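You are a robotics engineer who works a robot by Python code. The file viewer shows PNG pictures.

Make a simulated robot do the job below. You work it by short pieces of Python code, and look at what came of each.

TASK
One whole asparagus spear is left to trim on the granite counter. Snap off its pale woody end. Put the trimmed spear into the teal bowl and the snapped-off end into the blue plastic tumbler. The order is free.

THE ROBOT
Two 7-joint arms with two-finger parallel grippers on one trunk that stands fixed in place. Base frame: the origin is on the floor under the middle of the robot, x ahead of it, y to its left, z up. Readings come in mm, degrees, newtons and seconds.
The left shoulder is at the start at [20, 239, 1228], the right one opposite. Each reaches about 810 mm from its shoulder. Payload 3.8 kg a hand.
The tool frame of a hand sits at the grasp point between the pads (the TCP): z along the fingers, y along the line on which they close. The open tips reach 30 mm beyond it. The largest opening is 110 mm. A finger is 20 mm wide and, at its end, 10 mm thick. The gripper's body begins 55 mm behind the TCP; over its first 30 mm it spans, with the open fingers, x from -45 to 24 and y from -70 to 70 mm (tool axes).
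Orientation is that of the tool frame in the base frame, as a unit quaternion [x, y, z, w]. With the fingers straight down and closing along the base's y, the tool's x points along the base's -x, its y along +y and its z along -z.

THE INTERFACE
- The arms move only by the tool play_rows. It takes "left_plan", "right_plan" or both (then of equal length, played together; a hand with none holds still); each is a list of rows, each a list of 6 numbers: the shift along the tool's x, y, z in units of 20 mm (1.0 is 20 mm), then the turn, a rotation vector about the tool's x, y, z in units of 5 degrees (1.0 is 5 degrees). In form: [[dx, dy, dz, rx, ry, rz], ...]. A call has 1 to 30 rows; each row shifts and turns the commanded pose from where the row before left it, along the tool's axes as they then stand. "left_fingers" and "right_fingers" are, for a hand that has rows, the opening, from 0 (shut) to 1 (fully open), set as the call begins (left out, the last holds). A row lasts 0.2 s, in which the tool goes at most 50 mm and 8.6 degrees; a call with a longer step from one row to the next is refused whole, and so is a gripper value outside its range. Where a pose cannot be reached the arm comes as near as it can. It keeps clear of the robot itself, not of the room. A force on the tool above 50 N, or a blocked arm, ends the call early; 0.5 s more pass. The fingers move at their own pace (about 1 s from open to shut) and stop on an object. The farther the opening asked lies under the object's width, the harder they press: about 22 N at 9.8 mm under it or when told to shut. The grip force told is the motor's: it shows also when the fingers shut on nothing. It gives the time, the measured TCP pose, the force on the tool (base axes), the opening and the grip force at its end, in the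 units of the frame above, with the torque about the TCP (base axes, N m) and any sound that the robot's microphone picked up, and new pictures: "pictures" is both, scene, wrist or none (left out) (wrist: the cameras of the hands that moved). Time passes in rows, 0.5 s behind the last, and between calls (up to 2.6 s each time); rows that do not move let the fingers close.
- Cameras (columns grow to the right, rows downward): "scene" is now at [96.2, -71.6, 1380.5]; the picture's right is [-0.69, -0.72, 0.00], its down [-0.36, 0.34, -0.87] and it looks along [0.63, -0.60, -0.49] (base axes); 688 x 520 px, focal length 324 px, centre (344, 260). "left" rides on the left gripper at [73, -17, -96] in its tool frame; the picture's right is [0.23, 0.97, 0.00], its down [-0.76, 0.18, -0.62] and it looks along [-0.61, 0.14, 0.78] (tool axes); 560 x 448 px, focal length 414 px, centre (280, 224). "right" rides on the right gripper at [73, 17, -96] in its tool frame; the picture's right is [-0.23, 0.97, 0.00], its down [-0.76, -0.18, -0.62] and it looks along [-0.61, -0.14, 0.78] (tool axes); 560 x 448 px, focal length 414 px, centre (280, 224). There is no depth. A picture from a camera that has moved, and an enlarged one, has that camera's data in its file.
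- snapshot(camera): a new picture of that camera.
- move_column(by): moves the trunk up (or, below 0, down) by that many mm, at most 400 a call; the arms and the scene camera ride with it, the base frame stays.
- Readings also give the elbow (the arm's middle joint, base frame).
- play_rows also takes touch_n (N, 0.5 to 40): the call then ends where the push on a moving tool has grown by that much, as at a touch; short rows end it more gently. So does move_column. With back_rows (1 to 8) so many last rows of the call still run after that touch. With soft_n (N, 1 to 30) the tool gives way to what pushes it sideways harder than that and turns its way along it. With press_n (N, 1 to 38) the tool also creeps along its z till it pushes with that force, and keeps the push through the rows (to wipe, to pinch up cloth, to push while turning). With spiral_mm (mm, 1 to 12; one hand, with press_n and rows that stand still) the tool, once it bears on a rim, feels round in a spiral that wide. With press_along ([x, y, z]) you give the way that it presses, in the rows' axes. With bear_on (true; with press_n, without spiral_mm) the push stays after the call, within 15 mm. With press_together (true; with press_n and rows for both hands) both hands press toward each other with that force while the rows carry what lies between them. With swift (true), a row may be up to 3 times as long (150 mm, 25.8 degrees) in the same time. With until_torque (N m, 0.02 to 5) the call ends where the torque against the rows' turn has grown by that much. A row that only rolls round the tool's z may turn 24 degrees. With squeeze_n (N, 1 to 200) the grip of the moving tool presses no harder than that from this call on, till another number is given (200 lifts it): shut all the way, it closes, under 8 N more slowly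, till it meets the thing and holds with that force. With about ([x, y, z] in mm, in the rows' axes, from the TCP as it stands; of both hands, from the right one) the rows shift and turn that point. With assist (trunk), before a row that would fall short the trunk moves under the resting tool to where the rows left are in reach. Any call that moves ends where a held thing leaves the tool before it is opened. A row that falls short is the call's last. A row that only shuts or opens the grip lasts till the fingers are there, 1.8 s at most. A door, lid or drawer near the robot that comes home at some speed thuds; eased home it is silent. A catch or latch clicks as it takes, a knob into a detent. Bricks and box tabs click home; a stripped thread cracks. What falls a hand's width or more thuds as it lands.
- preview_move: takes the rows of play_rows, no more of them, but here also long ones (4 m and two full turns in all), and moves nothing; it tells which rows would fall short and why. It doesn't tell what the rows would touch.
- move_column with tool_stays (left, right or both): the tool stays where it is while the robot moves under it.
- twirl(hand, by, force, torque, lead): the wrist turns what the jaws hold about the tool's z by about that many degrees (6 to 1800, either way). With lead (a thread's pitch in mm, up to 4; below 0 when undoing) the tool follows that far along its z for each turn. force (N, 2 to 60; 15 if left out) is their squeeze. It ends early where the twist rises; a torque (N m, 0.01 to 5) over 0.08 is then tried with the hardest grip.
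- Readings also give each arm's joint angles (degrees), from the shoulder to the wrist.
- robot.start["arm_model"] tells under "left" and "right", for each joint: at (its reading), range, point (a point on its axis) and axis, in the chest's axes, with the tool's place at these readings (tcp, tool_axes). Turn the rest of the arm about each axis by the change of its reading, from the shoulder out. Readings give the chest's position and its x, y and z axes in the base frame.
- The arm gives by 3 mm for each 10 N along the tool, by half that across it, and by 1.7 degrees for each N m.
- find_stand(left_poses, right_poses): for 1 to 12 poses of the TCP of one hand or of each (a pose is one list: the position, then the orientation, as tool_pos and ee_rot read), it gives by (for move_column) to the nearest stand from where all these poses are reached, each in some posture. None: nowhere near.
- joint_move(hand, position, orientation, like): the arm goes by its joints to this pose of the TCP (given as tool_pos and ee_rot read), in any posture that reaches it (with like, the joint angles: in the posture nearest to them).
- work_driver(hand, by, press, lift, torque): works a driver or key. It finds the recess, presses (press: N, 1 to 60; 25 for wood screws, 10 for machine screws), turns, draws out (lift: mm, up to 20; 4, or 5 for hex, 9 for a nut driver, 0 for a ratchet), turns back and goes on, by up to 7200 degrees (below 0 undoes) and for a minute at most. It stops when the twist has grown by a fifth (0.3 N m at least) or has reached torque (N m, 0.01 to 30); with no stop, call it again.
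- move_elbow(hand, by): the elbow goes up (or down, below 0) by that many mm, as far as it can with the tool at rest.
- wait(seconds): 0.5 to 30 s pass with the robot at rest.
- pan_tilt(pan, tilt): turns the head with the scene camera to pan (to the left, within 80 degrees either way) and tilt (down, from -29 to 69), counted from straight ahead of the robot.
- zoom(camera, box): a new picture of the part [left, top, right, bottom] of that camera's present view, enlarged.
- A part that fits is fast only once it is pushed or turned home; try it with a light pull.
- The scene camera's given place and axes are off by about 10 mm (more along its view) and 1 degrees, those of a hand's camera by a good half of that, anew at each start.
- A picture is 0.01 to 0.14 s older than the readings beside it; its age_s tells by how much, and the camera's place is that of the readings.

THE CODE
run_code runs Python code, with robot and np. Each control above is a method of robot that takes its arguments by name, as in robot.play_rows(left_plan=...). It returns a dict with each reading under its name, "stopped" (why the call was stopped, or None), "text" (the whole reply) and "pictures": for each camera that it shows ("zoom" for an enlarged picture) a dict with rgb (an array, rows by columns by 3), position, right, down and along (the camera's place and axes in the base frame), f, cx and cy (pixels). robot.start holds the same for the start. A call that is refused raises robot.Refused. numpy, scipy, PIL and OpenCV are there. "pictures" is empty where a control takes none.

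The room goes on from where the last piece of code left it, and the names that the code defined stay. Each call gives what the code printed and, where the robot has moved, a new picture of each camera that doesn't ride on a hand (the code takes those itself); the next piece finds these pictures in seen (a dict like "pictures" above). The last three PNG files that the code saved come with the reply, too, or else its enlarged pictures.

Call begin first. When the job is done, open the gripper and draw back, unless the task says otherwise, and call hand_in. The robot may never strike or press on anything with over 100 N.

Request:
begin()

```text
The code runs in /workdir/runs/start0.
t: 0.0
left_tool_pos: [414.3, -73.6, 1352.4]
left_ee_rot: [-0.001, 1.0, 0.001, 0.0]
left_force: [-0.5, -0.7, 0.0]
left_wrist_torque: [-0.02, -0.03, -0.03]
left_opening: 110.1
left_gripper_force: 0.0
left_joint angles: [124.4, -9.8, -80.9, 46.4, -65.5, 114.2, -115.7]
left_elbow: [273.4, 154.5, 1408.0]
right_tool_pos: [283.3, -377.0, 1361.2]
right_ee_rot: [0.002, 1.0, 0.0, -0.001]
right_force: [-1.4, 0.1, 0.7]
right_wrist_torque: [0.01, -0.02, 0.0]
right_opening: 110.1
right_gripper_force: 0.0
right_joint angles: [-0.6, 123.1, 37.1, 101.2, -46.9, 112.4, -148.2]
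right_elbow: [48.8, -498.7, 1420.4]
trunk travel left (down, up): [-325.0, 245.0]
chest position: [-0.3, -0.2, 1228.8]
chest axes: [[1.0, 0.0, 0.0], [0.0, 1.0, 0.0], [0.0, 0.0, 1.0]]
head pan, tilt: [-43.6, 29.4]
at 0 s; pictures: scene
```

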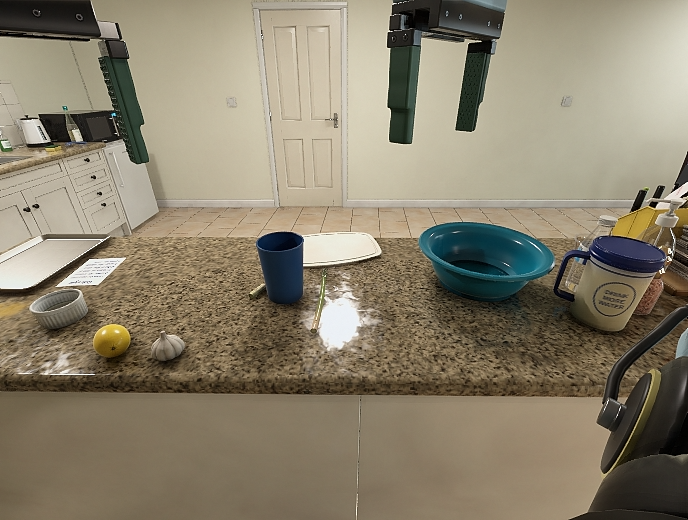

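```python
print(robot.start.keys())
print(robot.start['arm_model'])
p=robot.start['pictures']['scene']
print({k:v for k,v in p.items() if k!='rgb'})
z=robot.zoom(camera='scene',box=[230,215,400,345])
z=robot.zoom(camera='scene',box=[400,190,688,400])
z=robot.zoom(camera='scene',box=[0,200,220,380])
```

```text
dict_keys(['stopped', 'text', 't', 'left_tool_pos', 'left_ee_rot', 'left_force', 'left_wrist_torque', 'left_opening', 'left_gripper_force', 'left_joint angles', 'left_elbow', 'right_tool_pos', 'right_ee_rot', 'right_force', 'right_wrist_torque', 'right_opening', 'right_gripper_force', 'right_joint angles', 'right_elbow', 'trunk travel left (down, up)', 'chest position', 'chest axes', 'head pan, tilt', 'pictures', 'arm_model'])
{'left': {'at': [124.43, -9.75, -80.95, 46.35, -65.48, 114.17, -115.74], 'range': [[-66.0, 170.0], [-23.0, 147.0], [-147.0, 147.0], [2.0, 144.0], [-164.0, 164.0], [-115.0, 115.0], [-172.0, 172.0]], 'point': [[20.0, 169.8, 0.0], [20.0, 238.8, 0.0], [98.6, 222.4, 53.9], [275.4, 155.4, 180.7], [335.2, 93.5, 230.9], [415.5, -72.7, 313.9], [415.6, -72.8, 258.9]], 'axis': [[0.0, -1.0, 0.0], [-0.5654, 0.0, 0.8248], [-0.8129, 0.1694, -0.5572], [0.5364, -0.1551, -0.8296], [-0.3969, 0.8212, -0.4101], [0.9003, 0.4353, 0.0005], [-0.0007, 0.0005, 1.0]], 'slides': [False, False, False, False, False, False, False], 'tcp': [415.7, -72.8, 123.9], 'tool_axes': [[-1.0, -0.0012, -0.0007], [-0.0012, 1.0, -0.0005], [0.0007, -0.0005, -1.0]]}, 'right': {'at': [-0.58, 123.07, 37.12, 101.23, -46.85, 112.44, -148.2], 'range': [[-66.0, 170.0], [-23.0, 147.0], [-147.0, 147.0], [2.0, 144.0], [-164.0, 164.0], [-115.0, 115.0], [-172.0, 172.0]], 'point': [[20.0, -169.8, 0.0], [20.0, -238.8, 0.0], [20.5, -319.9, 52.8], [45.5, -499.2, 190.7], [125.2, -475.3, 245.7], [284.2, -376.9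, 323.0], [284.2, -376.9, 268.0]], 'axis': [[0.0, -1.0, 0.0], [-0.9999, 0.0, 0.0101], [0.0055, -0.838, 0.5457], [-0.5967, 0.4351, 0.6742], [0.786, 0.4863, 0.3817], [-0.5261, 0.8504, -0.0001], [0.0001, -0.0001, -1.0]], 'slides': [False, False, False, False, False, False, False], 'tcp': [284.2, -376.9, 133.0], 'tool_axes': [[-1.0, 0.0011, -0.0001], [0.0011, 1.0, -0.0001], [0.0001, -0.0001, -1.0]]}}
{'position': array([  96.2,  -71.6, 1380.5]), 'right': array([-0.6897, -0.7241,  0.    ]), 'down': array([-0.3556,  0.3388, -0.8711]), 'along': array([ 0.6307, -0.6008, -0.4912]), 'f': 323.9, 'cx': 344.0, 'cy': 260.0, 'age_s': 0.019}
at 0 s; pictures: 002_zoom.png, 003_zoom.png, 004_zoom.png
```

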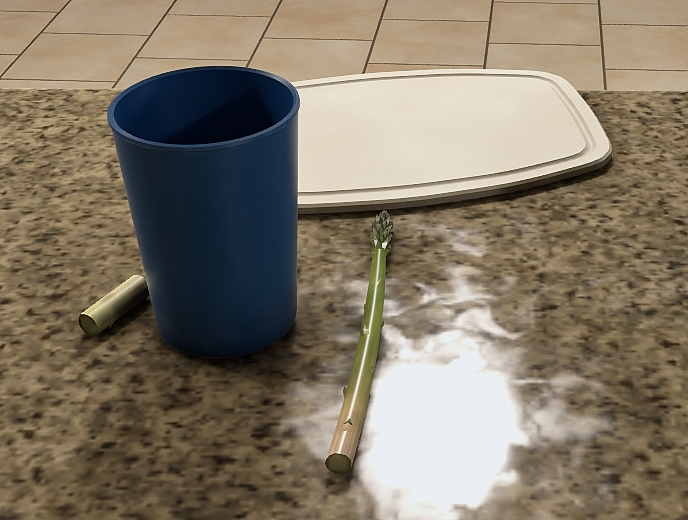

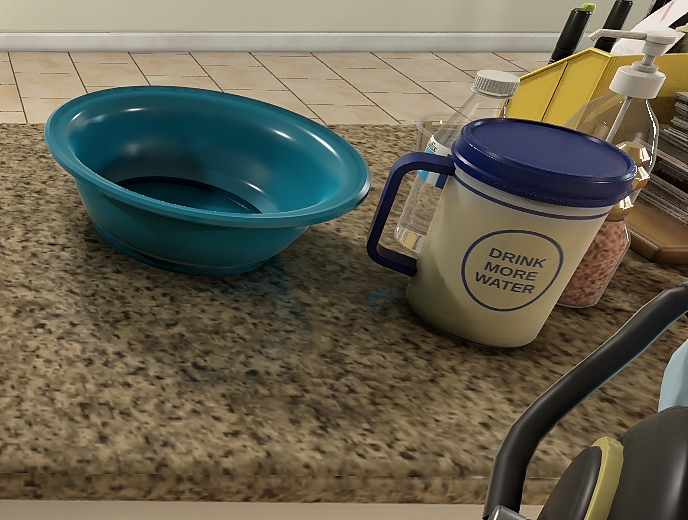

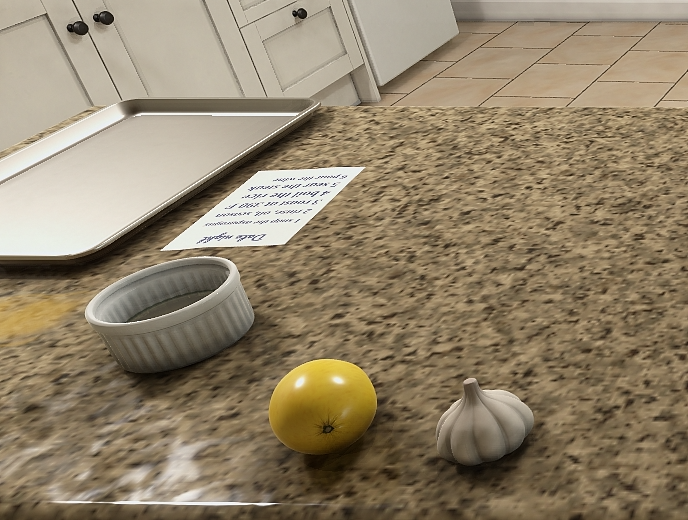

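```python
from scipy.spatial.transform import Rotation as Rot
from PIL import Image
import cv2
def save(p,name): Image.fromarray(np.asarray(p['rgb']).astype(np.uint8)).save(name)
def ray(p,u,v):
    d=np.array(p['along'])+np.array(p['right'])*(u-p['cx'])/p['f']+np.array(p['down'])*(v-p['cy'])/p['f']
    return np.array(p['position'],float), d/np.linalg.norm(d)
def onz(p,u,v,z):
    o,d=ray(p,u,v); return o+d*(z-o[2])/d[2]
def proj(p,X):
    d=np.array(X,float)-np.array(p['position']); a=d@np.array(p['along'])
    return np.array([p['cx']+p['f']*(d@np.array(p['right']))/a, p['cy']+p['f']*(d@np.array(p['down']))/a])
def tri(*obs):
    A=np.zeros((3,3));b=np.zeros(3);rs=[]
    for p,u,v in obs:
        o,d=ray(p,u,v);M=np.eye(3)-np.outer(d,d);A+=M;b+=M@o;rs.append((o,M))
    X=np.linalg.solve(A,b)
    return X,[round(float(np.linalg.norm(M@(X-o))),1) for o,M in rs]
np.set_printoptions(precision=3,suppress=True)
S0=robot.start['pictures']['scene']
r=robot.snapshot(camera='left'); L0=r['pictures']['left']; save(L0,'l.png')
r=robot.snapshot(camera='right'); R0=r['pictures']['right']; save(R0,'r.png')
print(r['text'])
for z in (850,900,950,1000):
    print(z,onz(S0,314,330,z),onz(S0,324,270,z),onz(S0,286,296,z),onz(S0,480,280,z))
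```

```text
taken
850 [ 578.504 -431.154  850.   ] [ 774.368 -630.294  850.   ] [ 740.971 -462.679  850.   ] [ 406.865 -932.019  850.   ]
900 [ 533.047 -397.266  900.   ] [ 710.45  -577.637  900.   ] [ 680.201 -425.819  900.   ] [ 377.585 -850.924  900.   ]
950 [ 487.589 -363.378  950.   ] [ 646.532 -524.979  950.   ] [ 619.431 -388.96   950.   ] [ 348.304 -769.828  950.   ]
1000 [ 442.132 -329.489 1000.   ] [ 582.614 -472.322 1000.   ] [ 558.661 -352.1   1000.   ] [ 319.024 -688.733 1000.   ]
at 0 s; pictures: l.png, r.png
```

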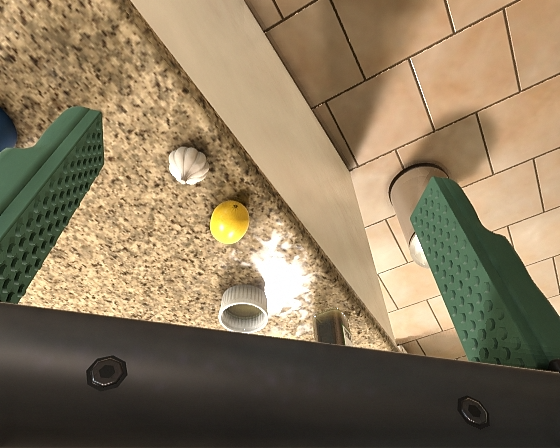

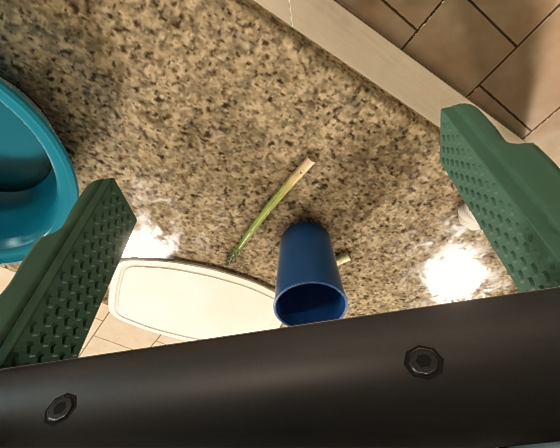

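```python
print(R0['position'],R0['along'],R0['right'],R0['down'])
print('butt',tri((S0,313.7,330.5),(R0,311,160.5)))
print('tip',tri((S0,324.8,267),(R0,229,264)))
print('cuptop',tri((S0,280.3,241),(R0,310,303)))
print('lemon',tri((S0,112,341),(L0,229.5,221.5)))
print('garlic',tri((S0,168,347),(L0,188,165)))
z=robot.zoom(camera='right',box=[200,130,380,274]); ZR=z['pictures']['zoom']
```

```text
[ 211.6 -359.6 1456.6] [ 0.607 -0.142 -0.782] [ 0.227  0.974 -0.   ] [ 0.762 -0.178  0.623]
butt (array([ 522.593, -386.259,  913.691]), [2.3, 2.3])
tip (array([ 693.706, -566.413,  922.185]), [0.7, 0.7])
cuptop (array([ 674.548, -422.976, 1057.166]), [0.0, 0.0])
lemon (array([760.665, -71.579, 925.502]), [1.6, 1.6])
garlic (array([ 674.844, -147.075,  919.366]), [1.5, 1.5])
at 0 s; pictures: 007_zoom.png
```

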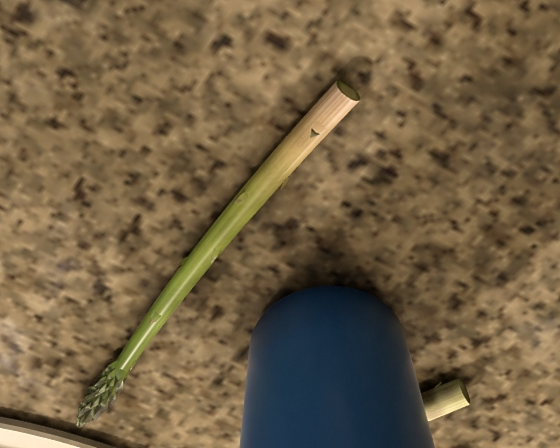

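```python
ST=dict(robot.start)
def upd(r):
    for k,v in r.items():
        if k not in('pictures',): ST[k]=v
    return r
def pose(h): return np.array(ST[h+'_tool_pos'],float), Rot.from_quat(ST[h+'_ee_rot']).as_matrix()
def mkR(z,x):
    z=np.array(z,float);z/=np.linalg.norm(z);x=np.array(x,float);x=x-z*(x@z);x/=np.linalg.norm(x)
    return np.c_[x,np.cross(z,x),z]
def q(R): return Rot.from_matrix(R).as_quat().tolist()
def poses2rows(P0,R0,seq):
    rows=[]
    for P,R in seq:
        rows.append(list(R0.T@(P-P0)/20)+list(np.degrees(Rot.from_matrix(R0.T@R).as_rotvec())/5)); P0,R0=P,R
    return [[float(x) for x in r] for r in rows]
def nsteps(h,P,R,v,w):
    P0,R0=pose(h); a=np.degrees(Rot.from_matrix(R0.T@R).magnitude())
    return max(1,int(np.ceil(max(np.linalg.norm(P-P0)/v,a/w))))
def rows_to(h,P,R,n):
    P0,R0=pose(h); rv=Rot.from_matrix(R0.T@R).as_rotvec()
    return poses2rows(P0,R0,[(P0+(P-P0)*i/n,R0@Rot.from_rotvec(rv*i/n).as_matrix()) for i in range(1,n+1)])
def show(h):
    print(h,'pos',ST[h+'_tool_pos'],'rot',ST[h+'_ee_rot'],'F',ST[h+'_force'],'T',ST[h+'_wrist_torque'],'open',ST[h+'_opening'],'gf',ST[h+'_gripper_force'],'J',ST[h+'_joint angles'],'elb',ST[h+'_elbow'],'chest z',ST['chest position'][2])
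def prev(h,P,R=None,v=30,w=6):
    P=np.array(P,float); R=pose(h)[1] if R is None else R
    n=min(30,nsteps(h,P,R,v,w)); print(robot.preview_move(**{h+'_plan':rows_to(h,P,R,n)})['text'])
def go(h,P,R=None,v=30,w=6,fingers=None,quiet=False,**kw):
    P=np.array(P,float); R=pose(h)[1] if R is None else R
    n=nsteps(h,P,R,v,w); rows=rows_to(h,P,R,n)
    for i in range(0,n,30):
        a={h+'_plan':rows[i:i+30]}
        if fingers is not None: a[h+'_fingers']=fingers
        r=upd(robot.play_rows(**a,**kw))
        if r['stopped']: print('STOPPED',r['stopped']); break
    P1,R1=pose(h)
    if not quiet:
        show(h); print(' err',P1-P,round(np.degrees(Rot.from_matrix(R1.T@R).magnitude()),1))
    return r
def snap(c,name=None):
    p=robot.snapshot(camera=c)['pictures'][c]
    if name: save(p,name)
    return p
def zm(c,box,name=None):
    p=robot.zoom(camera=c,box=[int(b) for b in box])['pictures']['zoom']
    if name: save(p,name)
    return p
a0=np.array([0.69,-0.724,0]); a0/=np.linalg.norm(a0)
Rd=mkR([0,0,-1],-a0)
P=np.array([522,-386,0])-a0*20+[0,0,1110]
prev('right',P,Rd)
```

```text
every row is in reach
at 0 s; pictures: scene
```

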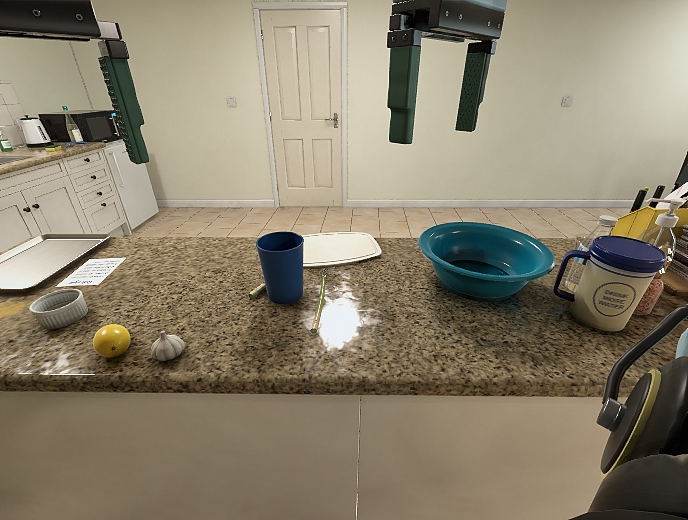

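```python
go('right',P,Rd)
R1=snap('right','r.png')
```

```text
right pos [510.1, -370.6, 1111.8] rot [0.39, 0.921, 0.0, 0.0] F [0.4, 0.0, 0.5] T [0.0, 0.02, 0.03] open 110.1 gf 0.1 J [-47.9, 140.7, 30.3, 80.0, -51.7, 70.8, -117.1] elb [230.6, -431.6, 1383.6] chest z 1228.8
 err [1.898 0.922 1.8  ] 0.5
at 3 s; pictures: scene, r.png
```

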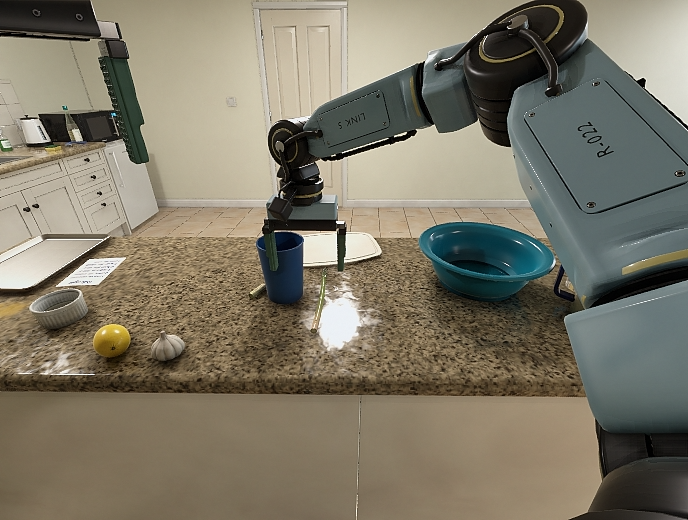

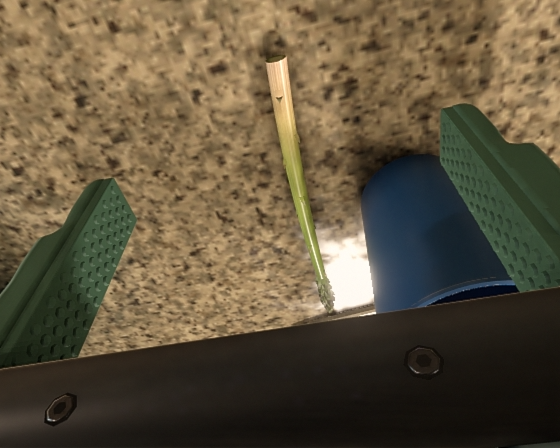

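```python
Z1=zm('right',[215,40,365,160])
Z2=zm('right',[230,150,430,320])
print(R1['position'])
```

```text
[ 472.  -306.2 1207.4]
at 3 s; pictures: 013_zoom.png, 014_zoom.png
```

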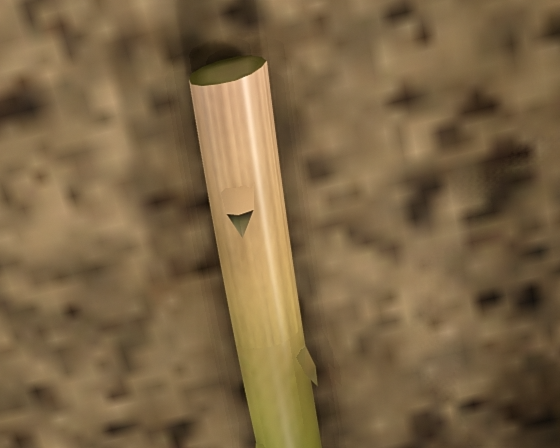

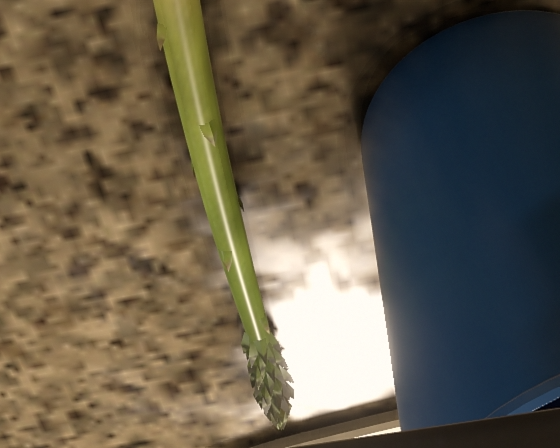

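```python
B,e=tri((Z1,228.5,71),(ZR,348,91)); print('butt',B,e)
print('butt3',tri((Z1,228.5,71),(ZR,348,91),(S0,313.7,329.6)))
print('leaf',tri((Z1,241,222),(ZR,315,133)))
print('tip',tri((Z2,281,430),(ZR,79,425)))
for z in (B[2],):
    b=onz(Z1,228.5,71,z)
    for nm,p,u,v in [('l',Z1,190,81),('r',Z1,267,61),('mid1',Z1,253,220),('seam',Z1,271,340),('seamL',Z1,238,346),('seamR',Z1,303,334),('g',Z1,288,440),('g2',Z2,202,130),('g3',Z2,232,240),('head',Z2,257,335),('tip',Z2,281,430)]:
        X=onz(p,u,v,z); print(nm,X,np.linalg.norm(X-b).round(1))
```

```text
butt [ 513.743 -381.46   928.3  ] [1.9, 1.9]
butt3 (array([ 514.832, -382.22 ,  923.391]), [1.7, 2.7, 1.2])
leaf (array([ 528.013, -400.741,  935.952]), [1.4, 1.4])
tip (array([ 691.754, -571.364,  929.369]), [0.7, 0.7])
l [ 507.908 -384.69   928.3  ] 7.0
r [ 517.766 -374.829  928.3  ] 6.9
mid1 [ 530.45  -400.577  928.3  ] 27.3
seam [ 545.994 -419.505  928.3  ] 51.8
seamL [ 541.098 -423.923  928.3  ] 52.4
seamR [ 550.696 -415.21   928.3  ] 51.9
g [ 560.602 -436.654  928.3  ] 74.3
g2 [ 586.921 -466.009  928.3  ] 113.7
g3 [ 620.131 -499.054  928.3  ] 160.4
head [ 653.308 -532.519  928.3  ] 207.5
tip [ 691.699 -571.788  928.3  ] 262.4
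at 3 s; pictures: none, as the robot has not moved
```

```python
go('right',[465,-425,1000],Rd,fingers=0.35)
R2=snap('right','r.png')
r=go('right',[465,-425,925],Rd,v=4,touch_n=3)
print(r['text'])
```

```text
right pos [464.1, -424.2, 997.1] rot [0.394, 0.919, 0.0, 0.0] F [0.3, -1.0, 0.4] T [0.03, 0.01, 0.01] open 39.1 gf 0.0 J [-52.6, 131.2, 22.6, 89.2, -60.7, 56.6, -116.7] elb [214.9, -474.0, 1338.1] chest z 1228.8
 err [-0.9  0.8 -2.9] 0.0
STOPPED stopped in row 15 (right hand): the force on the tool changed by as much as was asked; the commanded pose now lies on the row's line, as far along as the tool got
right pos [465.3, -425.0, 950.2] rot [0.395, 0.919, -0.001, -0.001] F [0.1, -0.7, 0.2] T [-0.04, 0.0, -0.02] open 39.1 gf 0.0 J [-60.1, 132.3, 23.2, 86.8, -61.4, 50.9, -116.8] elb [230.4, -467.1, 1316.6] chest z 1228.8
 err [ 0.3  0.  25.2] 0.2
t: 7.8
left_tool_pos: [414.0, -73.3, 1352.4]
left_ee_rot: [-0.001, 1.0, 0.001, 0.0]
left_force: [0.9, 0.1, -0.2]
left_wrist_torque: [0.04, -0.01, 0.0]
left_opening: 110.1
left_gripper_force: 0.1
left_joint angles: [124.4, -9.8, -80.9, 46.3, -65.5, 114.2, -115.7]
left_elbow: [273.4, 154.5, 1408.0]
right_tool_pos: [465.3, -425.0, 950.2]
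right_ee_rot: [0.395, 0.919, -0.001, -0.001]
right_force: [0.1, -0.7, 0.2]
right_wrist_torque: [-0.04, 0.0, -0.02]
right_opening: 39.1
right_gripper_force: 0.0
right_joint angles: [-60.1, 132.3, 23.2, 86.8, -61.4, 50.9, -116.8]
right_elbow: [230.4, -467.1, 1316.6]
right joints allow a turn about the tool's z of: [300.0, -60.0]
trunk travel left (down, up): [-325.0, 245.0]
chest position: [-0.6, -0.0, 1228.8]
chest axes: [[1.0, 0.0, 0.0003], [0.0, 1.0, -0.0002], [-0.0003, 0.0002, 1.0]]
head pan, tilt: [-43.6, 29.4]
stopped in row 15 (right hand): the force on the tool changed by as much as was asked; the commanded pose now lies on the row's line, as far along as the tool got
at 8 s; pictures: scene, r.png
```

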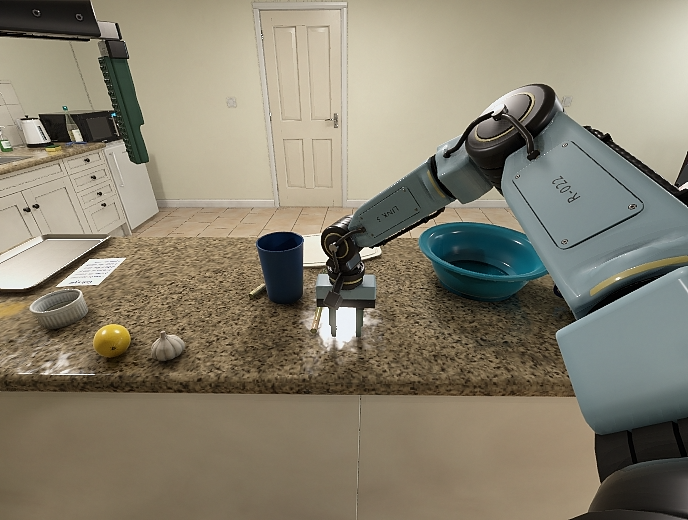

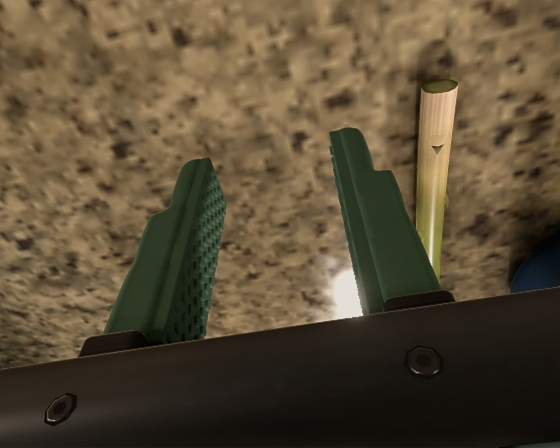

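```python
R3=snap('right','r3.png')
print(tri((R2,440,86),(Z1,228.5,71)))
print(onz(R2,440,86,927),onz(R2,432,200,927),onz(Z1,228.5,71,927),onz(Z1,271,340,927))
go('right',[465,-425,1000],Rd)
# tumbler rim
for z in (1050,1057,1064):
    print(z,[onz(S0,u,v,z) for u,v in [(256.6,241.5),(304,240),(281,231.6),(279.5,251.3)]])
    print(z,[onz(R0,u,v,z) for u,v in [(274,306),(347,300),(308,282)]])
```

```text
(array([ 512.577, -379.216,  930.002]), [0.1, 0.1])
[ 514.099 -379.501  927.   ] [ 551.367 -423.74   927.   ] [ 513.047 -380.083  927.   ] [ 546.339 -420.033  927.   ]
right pos [463.1, -425.5, 1001.1] rot [0.394, 0.919, 0.001, 0.0] F [-0.6, -0.2, -0.3] T [0.01, 0.0, 0.01] open 39.1 gf 0.1 J [-52.0, 130.9, 22.2, 89.4, -60.8, 56.6, -116.8] elb [210.0, -476.8, 1341.6] chest z 1228.8
 err [-1.9 -0.5  1.1] 0.1
1050 [array([ 722.929, -389.61 , 1050.   ]), array([ 653.692, -473.794, 1050.   ]), array([ 730.42 , -461.731, 1050.   ]), array([ 645.567, -400.619, 1050.   ])]
1050 [array([ 677.296, -477.674, 1050.   ]), array([ 688.679, -369.844, 1050.   ]), array([ 638.131, -418.648, 1050.   ])]
1057 [array([ 709.655, -382.874, 1057.   ]), array([ 641.884, -465.275, 1057.   ]), array([ 716.987, -453.468, 1057.   ]), array([ 633.932, -393.651, 1057.   ])]
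1057 [array([ 669.278, -475.641, 1057.   ]), array([ 680.465, -369.667, 1057.   ]), array([ 630.788, -417.631, 1057.   ])]
1064 [array([ 696.381, -376.139, 1064.   ]), array([ 630.076, -456.757, 1064.   ]), array([ 703.555, -445.205, 1064.   ]), array([ 622.296, -386.682, 1064.   ])]
1064 [array([ 661.261, -473.609, 1064.   ]), array([ 672.252, -369.491, 1064.   ]), array([ 623.445, -416.615, 1064.   ])]
at 9 s; pictures: scene, r3.png
```

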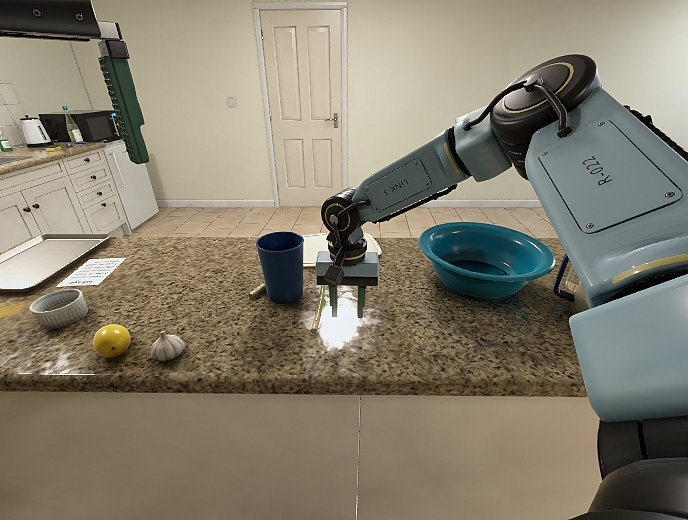

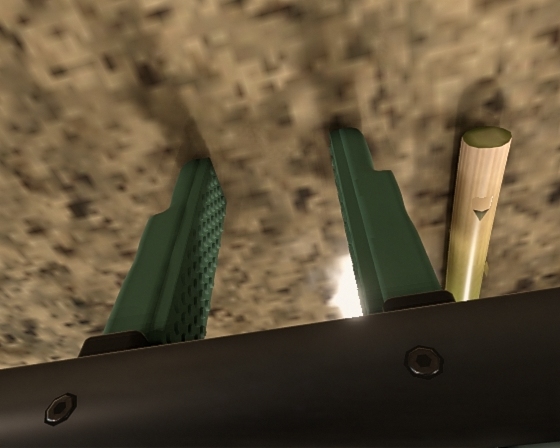

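```python
from scipy.optimize import least_squares
AM=robot.start['arm_model']
def fk(h,J,chest=None):
    m=AM[h]; chest=np.array(ST['chest position']) if chest is None else np.array(chest)
    R=np.eye(3);t=np.zeros(3);pts=[]
    for i in range(7):
        p=np.array(m['point'][i]);ax=np.array(m['axis'][i]);ax=ax/np.linalg.norm(ax)
        pts.append(R@p+t+chest)
        Ri=Rot.from_rotvec(ax*np.radians(J[i]-m['at'][i])).as_matrix()
        t=t+R@(p-Ri@p);R=R@Ri
    return R@np.array(m['tcp'])+t+chest, R@np.array(m['tool_axes']).T, pts
def ik(h,P,R,J0,chest=None):
    lo,hi=np.array(AM[h]['range']).T
    def f(J):
        p,r,_=fk(h,J,chest); return np.r_[p-P,200*Rot.from_matrix(r.T@R).as_rotvec(),0.02*(J-J0)]
    s=least_squares(f,np.clip(J0,lo+4,hi-4),bounds=(lo+3,hi-3)); return s.x,np.linalg.norm(s.fun[:6])
def iks(h,P,R,n=12,chest=None):
    lo,hi=np.array(AM[h]['range']).T; rng=np.random.default_rng(0); out=[]
    for k in range(n):
        J0=np.array(ST[h+'_joint angles']) if k==0 else rng.uniform(lo,hi)
        J,e=ik(h,np.array(P,float),R,J0,chest)
        if e<2: print('  ',k,J.round(0),'elbow',fk(h,J,chest)[2][3].round(0),'margin',np.minimum(J-lo,hi-J).min().round(0))
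print(fk('right',ST['right_joint angles'])[:2],pose('right'))
print('edge',[onz(S0,u,v,920) for u,v in [(50,375),(344,378),(560,381)]])
a=np.array([0.66,0.75,0]);a/=np.linalg.norm(a); d=np.array([a[1],-a[0],0]); up=np.array([0,0,1.])
W=np.array([600,-235,1140.])
for sx in (1,-1):
    print('left x=',sx); iks('left',W+a*30-d*10,mkR(d,sx*a))
for sx in (1,-1):
    print('right end-on x=d*',sx); iks('right',W-a*44,mkR(a,sx*d))
for sx in (1,-1):
    print('right across horiz x=a*',sx); iks('right',W-a*25-d*22,mkR(d+0.25*a,sx*a))
    print('right across vert x=a*',sx); iks('right',W-a*25+up*22,mkR(-up+0.25*a,sx*a))
```

```text
(array([ 463.074, -426.65 , 1000.952]), array([[-0.689,  0.725,  0.001],
       [ 0.725,  0.689, -0.001],
       [-0.002,  0.   , -1.   ]])) (array([ 463.1, -425.5, 1001.1]), array([[-0.689,  0.724,  0.001],
       [ 0.724,  0.689,  0.002],
       [ 0.001,  0.002, -1.   ]]))
edge [array([746.539,  30.079, 920.   ]), array([ 381.625, -343.481,  920.   ]), array([ 117.581, -611.328,  920.   ])]
left x= 1
   1 [ 101.  -12. -128.   63.  161.   36. -124.] elbow [ 328.  148. 1270.] margin 3.0
   10 [ 49. -20. -35.  63.   9. -23. -84.] elbow [ 259.  112. 1051.] margin 3.0
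   11 [ 75.  -5. -84.  63. -17. -26.   1.] elbow [ 329.  183. 1150.] margin 18.0
left x= -1
   1 [  96.   -9. -119.   63.  160.   34.   45.] elbow [ 334.  164. 1247.] margin 4.0
   2 [  80.   -4.  -91.   63.  -19.  -27. -169.] elbow [ 334.  184. 1171.] margin 3.0
   10 [ 79.  -4. -90.  63. 161.  27.   9.] elbow [ 333.  184. 1166.] margin 3.0
right end-on x=d* 1
   0 [-63. 124.  34.  94.  68.  39. -59.] elbow [ 205. -496. 1296.] margin 3.0
   1 [ 116.   57. -144.   94.   66.   38.  -59.] elbow [ 203. -499. 1291.] margin 3.0
   2 [  59.  -19.   64.   94. -145.  112.   16.] elbow [ 295. -160. 1078.] margin 3.0
   3 [  59.  -19.   64.   94.   35. -112. -164.] elbow [ 295. -160. 1078.] margin 3.0
   4 [ -63.  124.   34.   94. -112.  -39.  121.] elbow [ 205. -496. 1296.] margin 3.0
   5 [ 30.  21.  10.  94. -94.  65.  41.] elbow [ 195. -359.  985.] margin 44.0
   10 [  30.   37.   -6.   94.  102.  -48. -140.] elbow [ 173. -430. 1018.] margin 32.0
   11 [ 52.  62. -54.  94. -22.  23.   6.] elbow [ 165. -514. 1137.] margin 50.0
right end-on x=d* -1
   1 [ 116.   57. -144.   94.   66.   38.  121.] elbow [ 203. -499. 1291.] margin 3.0
   2 [  59.  -19.   64.   94. -145.  112. -164.] elbow [ 295. -160. 1078.] margin 3.0
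   3 [ 116.   -4.  144.   94.  -50. -103.  -49.] elbow [ 321. -236. 1348.] margin 3.0
   4 [-63. 124.  34.  94.  68.  39. 121.] elbow [ 205. -496. 1296.] margin 3.0
   5 [  30.   24.    7.   94.  -92.   62. -139.] elbow [ 191. -372.  988.] margin 33.0
   6 [  29.   28.    3.   94.  -87.   57. -139.] elbow [ 184. -394.  996.] margin 33.0
   7 [  32.   46.  -18.   94.  -66.   38. -145.] elbow [ 166. -466. 1050.] margin 27.0
   8 [ 101.   64. -121.   94. -132.  -29.  -48.] elbow [ 186. -516. 1245.] margin 26.0
   9 [ 112.   59. -137.   94. -119.  -35.  -56.] elbow [ 197. -506. 1276.] margin 10.0
   10 [ 53.  63. -56.  94. 161. -23.   3.] elbow [ 165. -515. 1141.] margin 3.0
   11 [  85.   66.  -99.   94. -151.  -24.  -34.] elbow [ 177. -522. 1210.] margin 13.0
right across horiz x=a* 1
   1 [ 65.  39. -76. 111. 161.  96.  -5.] elbow [ 266. -420. 1123.] margin 3.0
   4 [ 22. -20.  -1. 112. -51. -46. 109.] elbow [ 161. -128.  959.] margin 3.0
   5 [ 116.   24. -141.  111. -161.   96.   44.] elbow [ 302. -351. 1341.] margin 3.0
   8 [  85.   40. -100.  112.   -7. -100. -169.] elbow [ 285. -422. 1200.] margin 3.0
   9 [  85.   40. -100.  112.   -7. -100. -169.] elbow [ 285. -422. 1200.] margin 3.0
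   10 [ 22. -20.  -1. 111. 129.  46. -71.] elbow [ 161. -128.  959.] margin 3.0
   11 [ 34.  19. -34. 112. -40. -78. 144.] elbow [ 214. -330.  986.] margin 28.0
right across vert x=a* 1
   1 [ 128.   26. -144.   68.  -37.   65.  -32.] elbow [ 268. -365. 1394.] margin 3.0
   5 [ 123.  -20.  131.   68. -116.  -78.   96.] elbow [ 290. -150. 1382.] margin 3.0
   10 [123. -20. 131.  68.  64.  78. -84.] elbow [ 291. -150. 1382.] margin 3.0
   11 [104.  37. -94.  68. -77.  86. -18.] elbow [ 285. -412. 1295.] margin 29.0
right across horiz x=a* -1
   6 [ 22. -20.  -1. 112. -51. -46. -71.] elbow [ 161. -128.  959.] margin 3.0
   7 [ 116.   24. -141.  111. -161.   96. -136.] elbow [ 302. -351. 1341.] margin 3.0
   8 [ 116.   24. -141.  111. -161.   96. -136.] elbow [ 302. -351. 1341.] margin 3.0
   10 [ 22. -20.  -1. 112. -51. -46. -71.] elbow [ 161. -128.  959.] margin 3.0
   11 [ 63.  39. -73. 112. -20. -96.  -7.] elbow [ 264. -418. 1116.] margin 19.0
right across vert x=a* -1
   1 [ 128.   26. -144.   68.  -37.   65.  148.] elbow [ 268. -365. 1394.] margin 3.0
   2 [ 128.  -15.  144.   68. -128.  -71.  -79.] elbow [ 283. -174. 1406.] margin 3.0
   3 [ 123.  -20.  131.   68. -116.  -78.  -84.] elbow [ 291. -150. 1382.] margin 3.0
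   5 [  78.   27.  -39.   68. -116.  112.  159.] elbow [ 313. -371. 1189.] margin 3.0
   10 [  78.   27.  -39.   68.   64. -112.  -21.] elbow [ 313. -371. 1189.] margin 3.0
at 9 s; pictures: none, as the robot has not moved
```

```python
al=np.array([0.635,-0.772,0]);al/=np.linalg.norm(al)
Bt=np.array([513.3,-379.7,927])
c,s=np.cos(np.radians(10)),np.sin(np.radians(10))
Rp=mkR(-up*c+al*s,al)
G=Bt+al*31
Ppick=G-Rp[:,2]*(30-3.5)+up*0.5   # tips ~3.5 mm past the spear's axis
print(Ppick, 'lowest corner',(Ppick+Rp[:,2]*30-Rp[:,0]*10)[2])
Rmid=Rd@Rot.from_euler('z',90,degrees=True).as_matrix()
go('right',[470,-400,1080],Rmid)
go('right',Ppick+up*110,Rp)
go('right',Ppick+up*45,Rp,v=15)
R4=snap('right','r.png')
print([proj(R4,Bt+al*k) for k in (0,31,52)])
```

```text
[ 530.07  -400.088  953.597] lowest corner 922.316691087788
right pos [471.3, -401.3, 1080.8] rot [0.93, 0.367, 0.001, 0.002] F [0.4, 0.2, -0.4] T [0.03, -0.01, 0.01] open 39.1 gf 0.0 J [-42.0, 136.2, 20.7, 90.0, -53.6, 63.6, -26.4] elb [202.4, -451.0, 1384.8] chest z 1227.6
 err [ 1.3 -1.3  0.8] 0.6
right pos [529.8, -397.2, 1063.0] rot [0.901, -0.425, 0.078, 0.038] F [0.0, 0.3, 0.6] T [-0.01, 0.01, -0.02] open 39.1 gf 0.1 J [-52.6, 140.6, 28.5, 81.6, -63.8, 60.6, 73.1] elb [241.5, -432.5, 1362.9] chest z 1227.8
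 err [-0.27   2.888 -0.597] 0.1
right pos [531.9, -401.2, 997.6] rot [0.901, -0.425, 0.079, 0.035] F [1.3, -0.4, -0.4] T [0.03, 0.0, -0.02] open 39.1 gf 0.1 J [-59.8, 141.3, 27.0, 80.8, -65.5, 52.8, 74.6] elb [256.1, -430.9, 1335.3] chest z 1227.7
 err [ 1.83  -1.112 -0.997] 0.3
[array([301.273, 198.195]), array([287.315, 135.783]), array([276.538,  87.596])]
at 17 s; pictures: scene, r.png
```

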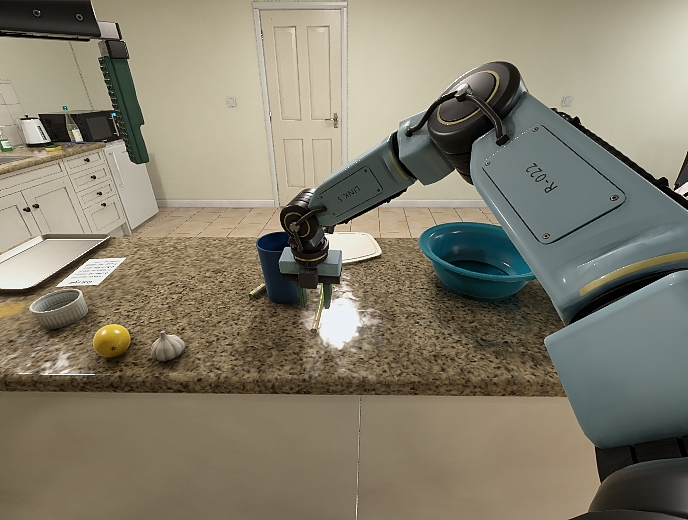

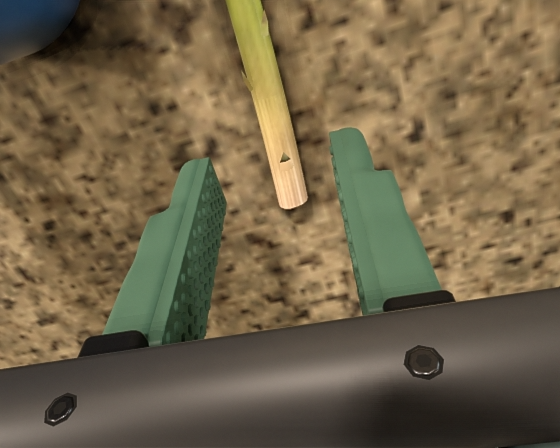

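```python
Pt,Rt=pose('right')
for y in (-19.55,19.55,-29.55,29.55):
    for x in (10,-10):
        print(x,y,proj(R4,Pt+Rt@np.array([x,y,30])))
print(onz(R4,292.5,200,927),onz(R4,265,85,927))
Z4=zm('right',[170,0,420,230])
```

```text
10 -19.55 [218.05  150.458]
-10 -19.55 [235.115 197.155]
10 19.55 [331.03  126.459]
-10 19.55 [339.497 176.859]
10 -29.55 [190.557 156.298]
-10 -29.55 [209.613 202.113]
10 29.55 [361.414 120.005]
-10 29.55 [367.455 171.423]
[ 516.541 -376.904  927.   ] [ 551.075 -418.602  927.   ]
at 17 s; pictures: 027_zoom.png
```

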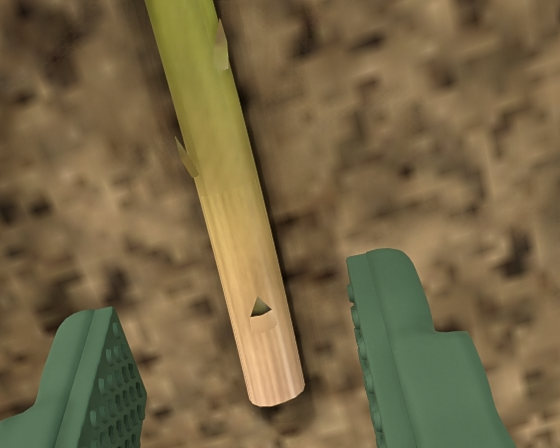

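```python
Bt=np.array([515,-378.3,927.]); G=Bt+al*30
Ppick=G-Rp[:,2]*(30-4.5)
print(Ppick,'lowest',(Ppick+Rp[:,2]*30-Rp[:,0]*10)[2])
go('right',Ppick+up*12,Rp,v=8)
go('right',Ppick,Rp,v=3,touch_n=3)
R5=snap('right','r.png')
```

```text
[ 531.245 -398.049  952.113] lowest 920.8318833347757
right pos [530.3, -398.3, 964.7] rot [0.901, -0.425, 0.079, 0.035] F [-0.1, -0.8, -0.5] T [0.0, 0.02, 0.03] open 39.1 gf 0.2 J [-64.3, 141.9, 27.4, 79.9, -67.2, 49.4, 76.2] elb [264.4, -427.0, 1317.7] chest z 1229.0
 err [-0.945 -0.251  0.587] 0.3
right pos [531.3, -397.0, 951.7] rot [0.901, -0.424, 0.079, 0.039] F [0.4, -0.8, 0.9] T [-0.02, -0.04, -0.01] open 39.1 gf 0.1 J [-66.2, 142.7, 27.2, 78.9, -67.3, 48.3, 76.5] elb [272.9, -423.1, 1310.8] chest z 1229.0
 err [ 0.055  1.049 -0.413] 0.3
at 20 s; pictures: scene, r.png
```

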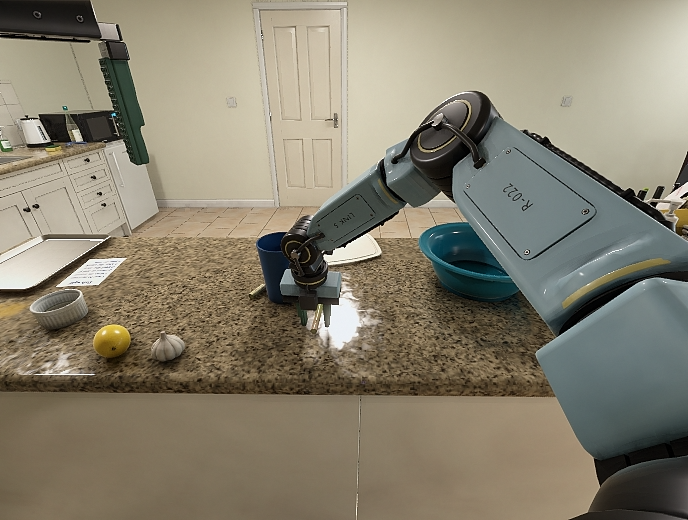

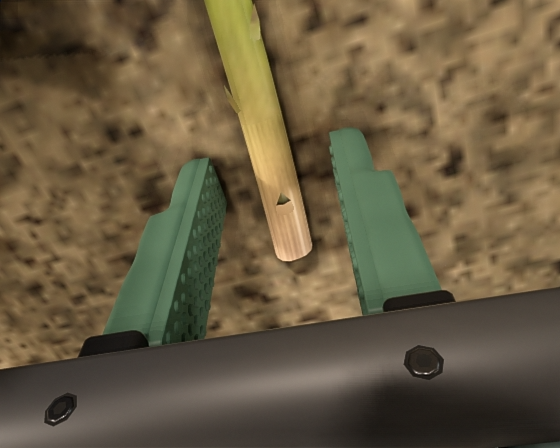

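```python
Z6=[[0,0,0,0,0,0]]
r=upd(robot.play_rows(right_plan=Z6*6,right_fingers=0.0,squeeze_n=18)); show('right')
P0,R0_=pose('right')
go('right',P0+up*30,R0_,v=6)
R6=snap('right','r.png')
zm('scene',[250,220,390,350],'s.png')
```

```text
right pos [531.2, -396.9, 951.8] rot [0.901, -0.424, 0.082, 0.039] F [0.3, -0.4, 0.1] T [-0.03, -0.01, 0.02] open 12.1 gf 16.0 J [-66.0, 142.8, 26.9, 79.3, -67.8, 47.9, 77.1] elb [271.6, -421.9, 1312.3] chest z 1229.0
right pos [532.2, -397.8, 981.6] rot [0.901, -0.424, 0.081, 0.04] F [0.7, -1.0, 0.4] T [0.04, 0.01, -0.02] open 12.1 gf 16.6 J [-61.9, 142.2, 26.8, 80.5, -66.5, 51.0, 76.0] elb [264.3, -426.1, 1331.9] chest z 1229.0
 err [ 1.  -0.9 -0.2] 0.2
at 23 s; pictures: scene, r.png, s.png
```

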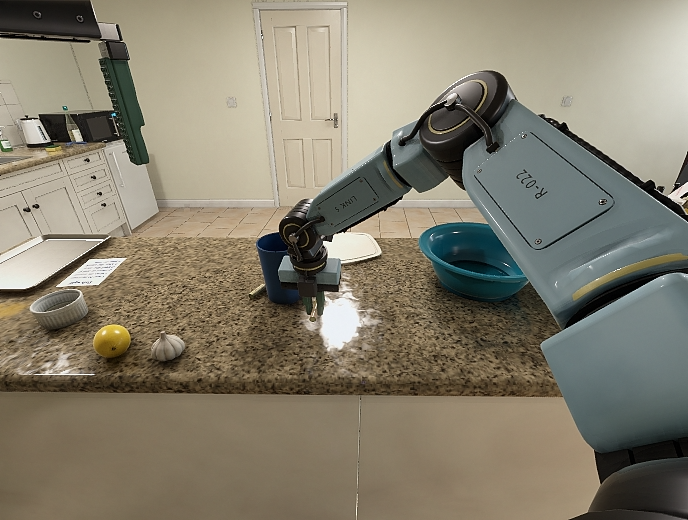

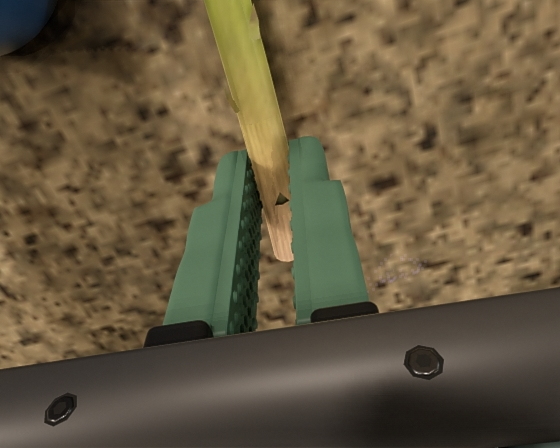

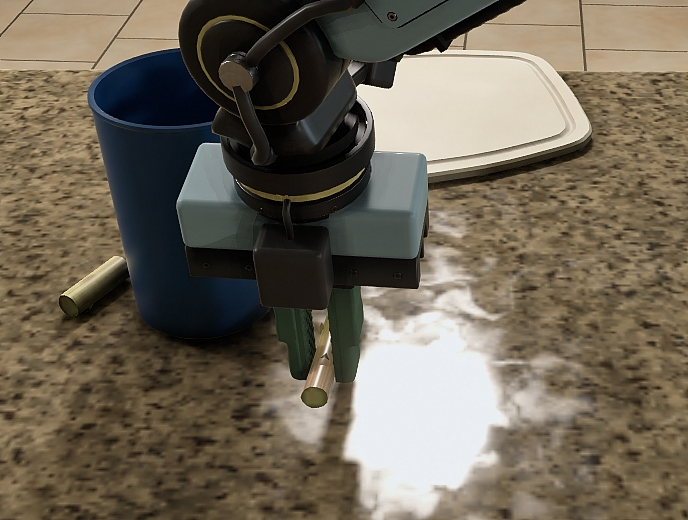

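```python
# spear in right tool frame
Gt=R0_.T@(np.array([*(P0+R0_[:,2]*25.2)[:2],927.])-P0); at=R0_.T@al; print(Gt,at)
go('right',P0+up*215,R0_,v=20)
Rpres=mkR(-up*c+a*s,a)
W=np.array([590,-240,1150.])
Ppres=W-a*22-Rpres@Gt
print(Ppres)
prev('right',Ppres,Rpres,v=15,w=5)
print(ik('right',Ppres,Rpres,np.array(ST['right_joint angles'])))
```

```text
[-0.003 -0.    25.215] [0.984 0.003 0.181]
right pos [530.3, -397.6, 1167.8] rot [0.901, -0.424, 0.081, 0.039] F [0.0, -0.5, -0.6] T [0.0, -0.02, 0.0] open 12.1 gf 17.1 J [-44.7, 140.1, 34.3, 77.2, -61.9, 75.0, 69.2] elb [217.6, -431.5, 1392.9] chest z 1228.0
 err [-0.9 -0.7  1. ] 0.1
[ 572.575 -259.801 1174.833]
every row is in reach
(array([-63.   , 144.   ,  66.333,  69.454, -64.162,  80.997, -19.646]), np.float64(4.510494269451273))
at 26 s; pictures: scene
```

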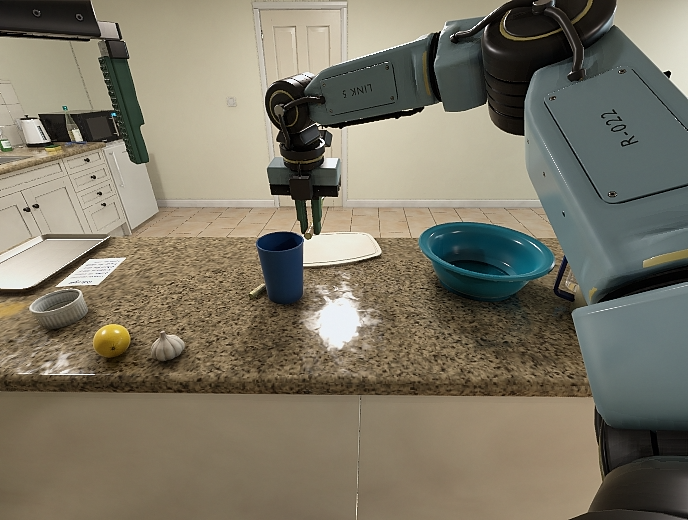

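```python
cl,sl=np.cos(np.radians(10)),np.sin(np.radians(10))
RL=mkR(d*cl-a*sl,a)
for W in ([570,-270,1150],[550,-270,1150],[550,-290,1150],[530,-280,1150]):
    W=np.array(W,float)
    Ppres=W-a*22-Rpres@Gt
    print(W,'R',ik('right',Ppres,Rpres,np.array(ST['right_joint angles'])))
    print('  L',ik('left',W+a*30-RL[:,2]*12,RL,np.array([75,-5,-84,63,-17,-26,1.])))
    print('  Lback',ik('left',W+a*30-RL[:,2]*130,RL,np.array([75,-5,-84,63,-17,-26,1.])))
```

```text
[ 570. -270. 1150.] R (array([-56.274, 141.423,  55.812,  73.323, -58.185,  77.972, -22.979]), np.float64(0.017309149081876782))
  L (array([ 77.092,  -5.229, -85.385,  64.45 , -15.267, -17.864,   1.245]), np.float64(0.0016054374154882334))
  Lback (array([ 76.251,  15.625, -87.896,  99.892, -12.273, -32.604,  -1.238]), np.float64(0.006308984163987093))
[ 550. -270. 1150.] R (array([-53.754, 138.397,  54.998,  79.825, -59.137,  77.101, -20.024]), np.float64(0.015425588031445857))
  L (array([ 77.026,  -3.503, -86.378,  70.595, -14.126, -22.363,   0.49 ]), np.float64(0.0019435007969039915))
  Lback (array([ 75.79 ,  16.21 , -88.21 , 104.15 , -12.139, -36.252,  -2.013]), np.float64(0.0069032193459091905))
[ 550. -290. 1150.] R (array([-53.447, 136.749,  54.232,  78.758, -59.225,  77.81 , -22.624]), np.float64(0.0159719104150864))
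  L (array([ 76.901,  -7.411, -86.049,  65.859, -14.709, -21.502,   0.601]), np.float64(0.001324759985928261))
  Lback (array([ 75.813,  12.699, -88.246, 101.254, -12.069, -36.855,  -2.213]), np.float64(0.006638126588265808))
[ 530. -280. 1150.] R (array([-51.045, 134.68 ,  53.705,  85.325, -60.097,  76.853, -18.588]), np.float64(0.014293932749063772))
  L (array([ 76.759,  -4.046, -86.94 ,  73.932, -13.511, -26.261,  -0.313]), np.float64(0.0026340971976431516))
  Lback (array([ 75.278,  14.797, -88.531, 106.76 , -12.079, -40.234,  -2.899]), np.float64(0.007347373187920005))
at 26 s; pictures: none, as the robot has not moved
```

```python
W=np.array([560,-270,1150.])
PLr=W+a*30-RL[:,2]*150
Jl,e=ik('left',PLr,RL,np.array([76,15,-88,100,-12,-33,-1.])); print(PLr,Jl,e)
r=upd(robot.joint_move(hand='left',position=PLr.tolist(),orientation=q(RL),like=Jl.tolist())); print(r['stopped']); show('left')
Ppres=W-a*22-Rpres@Gt
go('right',Ppres,Rpres,v=15,w=4,touch_n=None) if False else go('right',Ppres,Rpres,v=15,w=4)
L1=snap('left','l.png'); R7=snap('right','r.png')
```

```text
[ 486.13  -130.336 1150.   ] [ 75.821  19.02  -88.34  106.769 -12.309 -36.099  -1.704] 0.0012291442915761486
None
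left pos [486.1, -130.5, 1149.1] rot [0.668, 0.234, 0.233, 0.667] F [-0.6, 0.0, 1.1] T [0.01, 0.03, 0.07] open 110.1 gf 0.1 J [78.4, 18.8, -91.1, 106.5, -13.6, -36.7, 2.3] elb [329.9, 314.4, 1163.2] chest z 1226.1
right pos [542.8, -289.7, 1172.9] rot [0.908, 0.409, 0.079, -0.034] F [0.0, 0.0, -0.1] T [-0.05, 0.01, -0.05] open 12.1 gf 16.1 J [-54.9, 140.0, 54.8, 76.6, -58.6, 77.2, -21.6] elb [245.7, -421.4, 1365.5] chest z 1230.2
 err [ 0.225  0.101 -1.933] 0.3
at 35 s; pictures: scene, l.png, r.png
```

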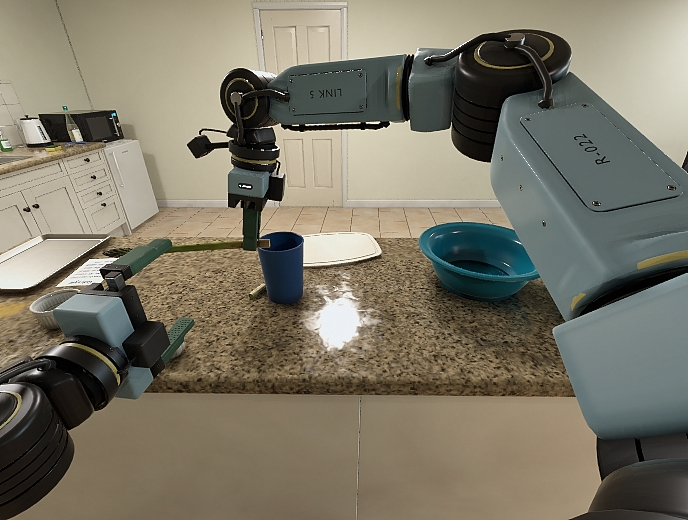

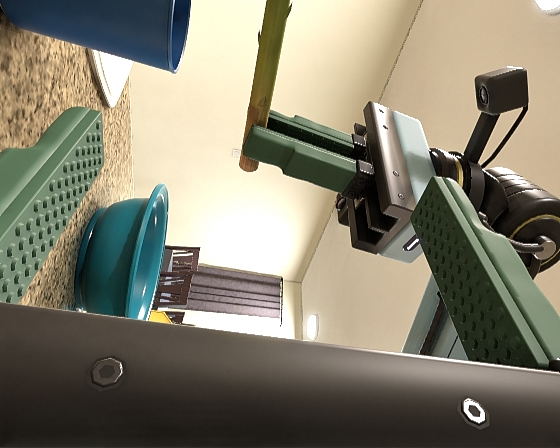

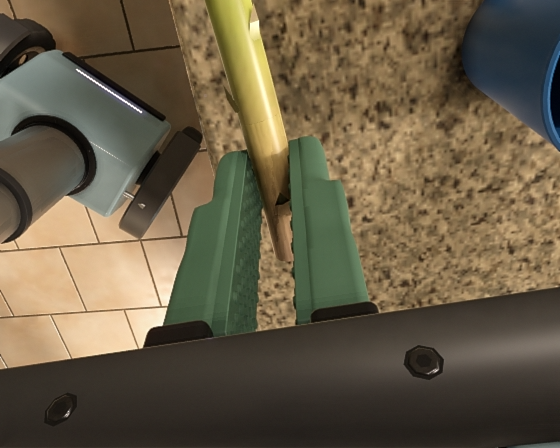

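```python
from PIL import ImageDraw
def spear(sv):
    Pt,Rt=pose('right'); return Pt+Rt@(Gt+at*(sv-30))
def mark(p,pts,name,col=(255,0,0)):
    im=Image.fromarray(np.asarray(p['rgb']).astype(np.uint8)); dr=ImageDraw.Draw(im)
    for X in pts:
        u,v=proj(p,X); dr.ellipse([u-2,v-2,u+2,v+2],outline=col)
    im.save(name)
def tips(h):
    P,R=pose(h); o=ST[h+'_opening']/2
    return [P+R@np.array([x,y,30]) for x in(10,-10) for y in (o,-o)]
print([spear(k) for k in (0,52,82)])
upd(robot.play_rows(left_plan=Z6*4,left_fingers=0.4))
go('left',W+a*30-RL[:,2]*75,RL,v=15)
L2=snap('left'); pts=[spear(k) for k in (0,30,52,72,92,120,160)]
mark(L2,pts+tips('left')+tips('right'),'l.png')
ZS=zm('scene',[90,190,300,350]); mark(ZS,pts+tips('left')+tips('right'),'s.png')
```

```text
[array([ 525.771, -308.92 , 1148.345]), array([ 560.344, -270.081, 1147.847]), array([ 580.289, -247.674, 1147.559])]
left pos [534.0, -187.9, 1150.6] rot [0.668, 0.233, 0.233, 0.667] F [-0.2, -0.2, -0.3] T [-0.02, 0.01, -0.05] open 44.1 gf 0.1 J [79.0, 7.0, -90.0, 87.3, -13.9, -29.1, 3.5] elb [337.3, 248.7, 1164.8] chest z 1226.9
 err [1.026 1.007 0.6  ] 0.2
at 38 s; pictures: scene, l.png, s.png
```

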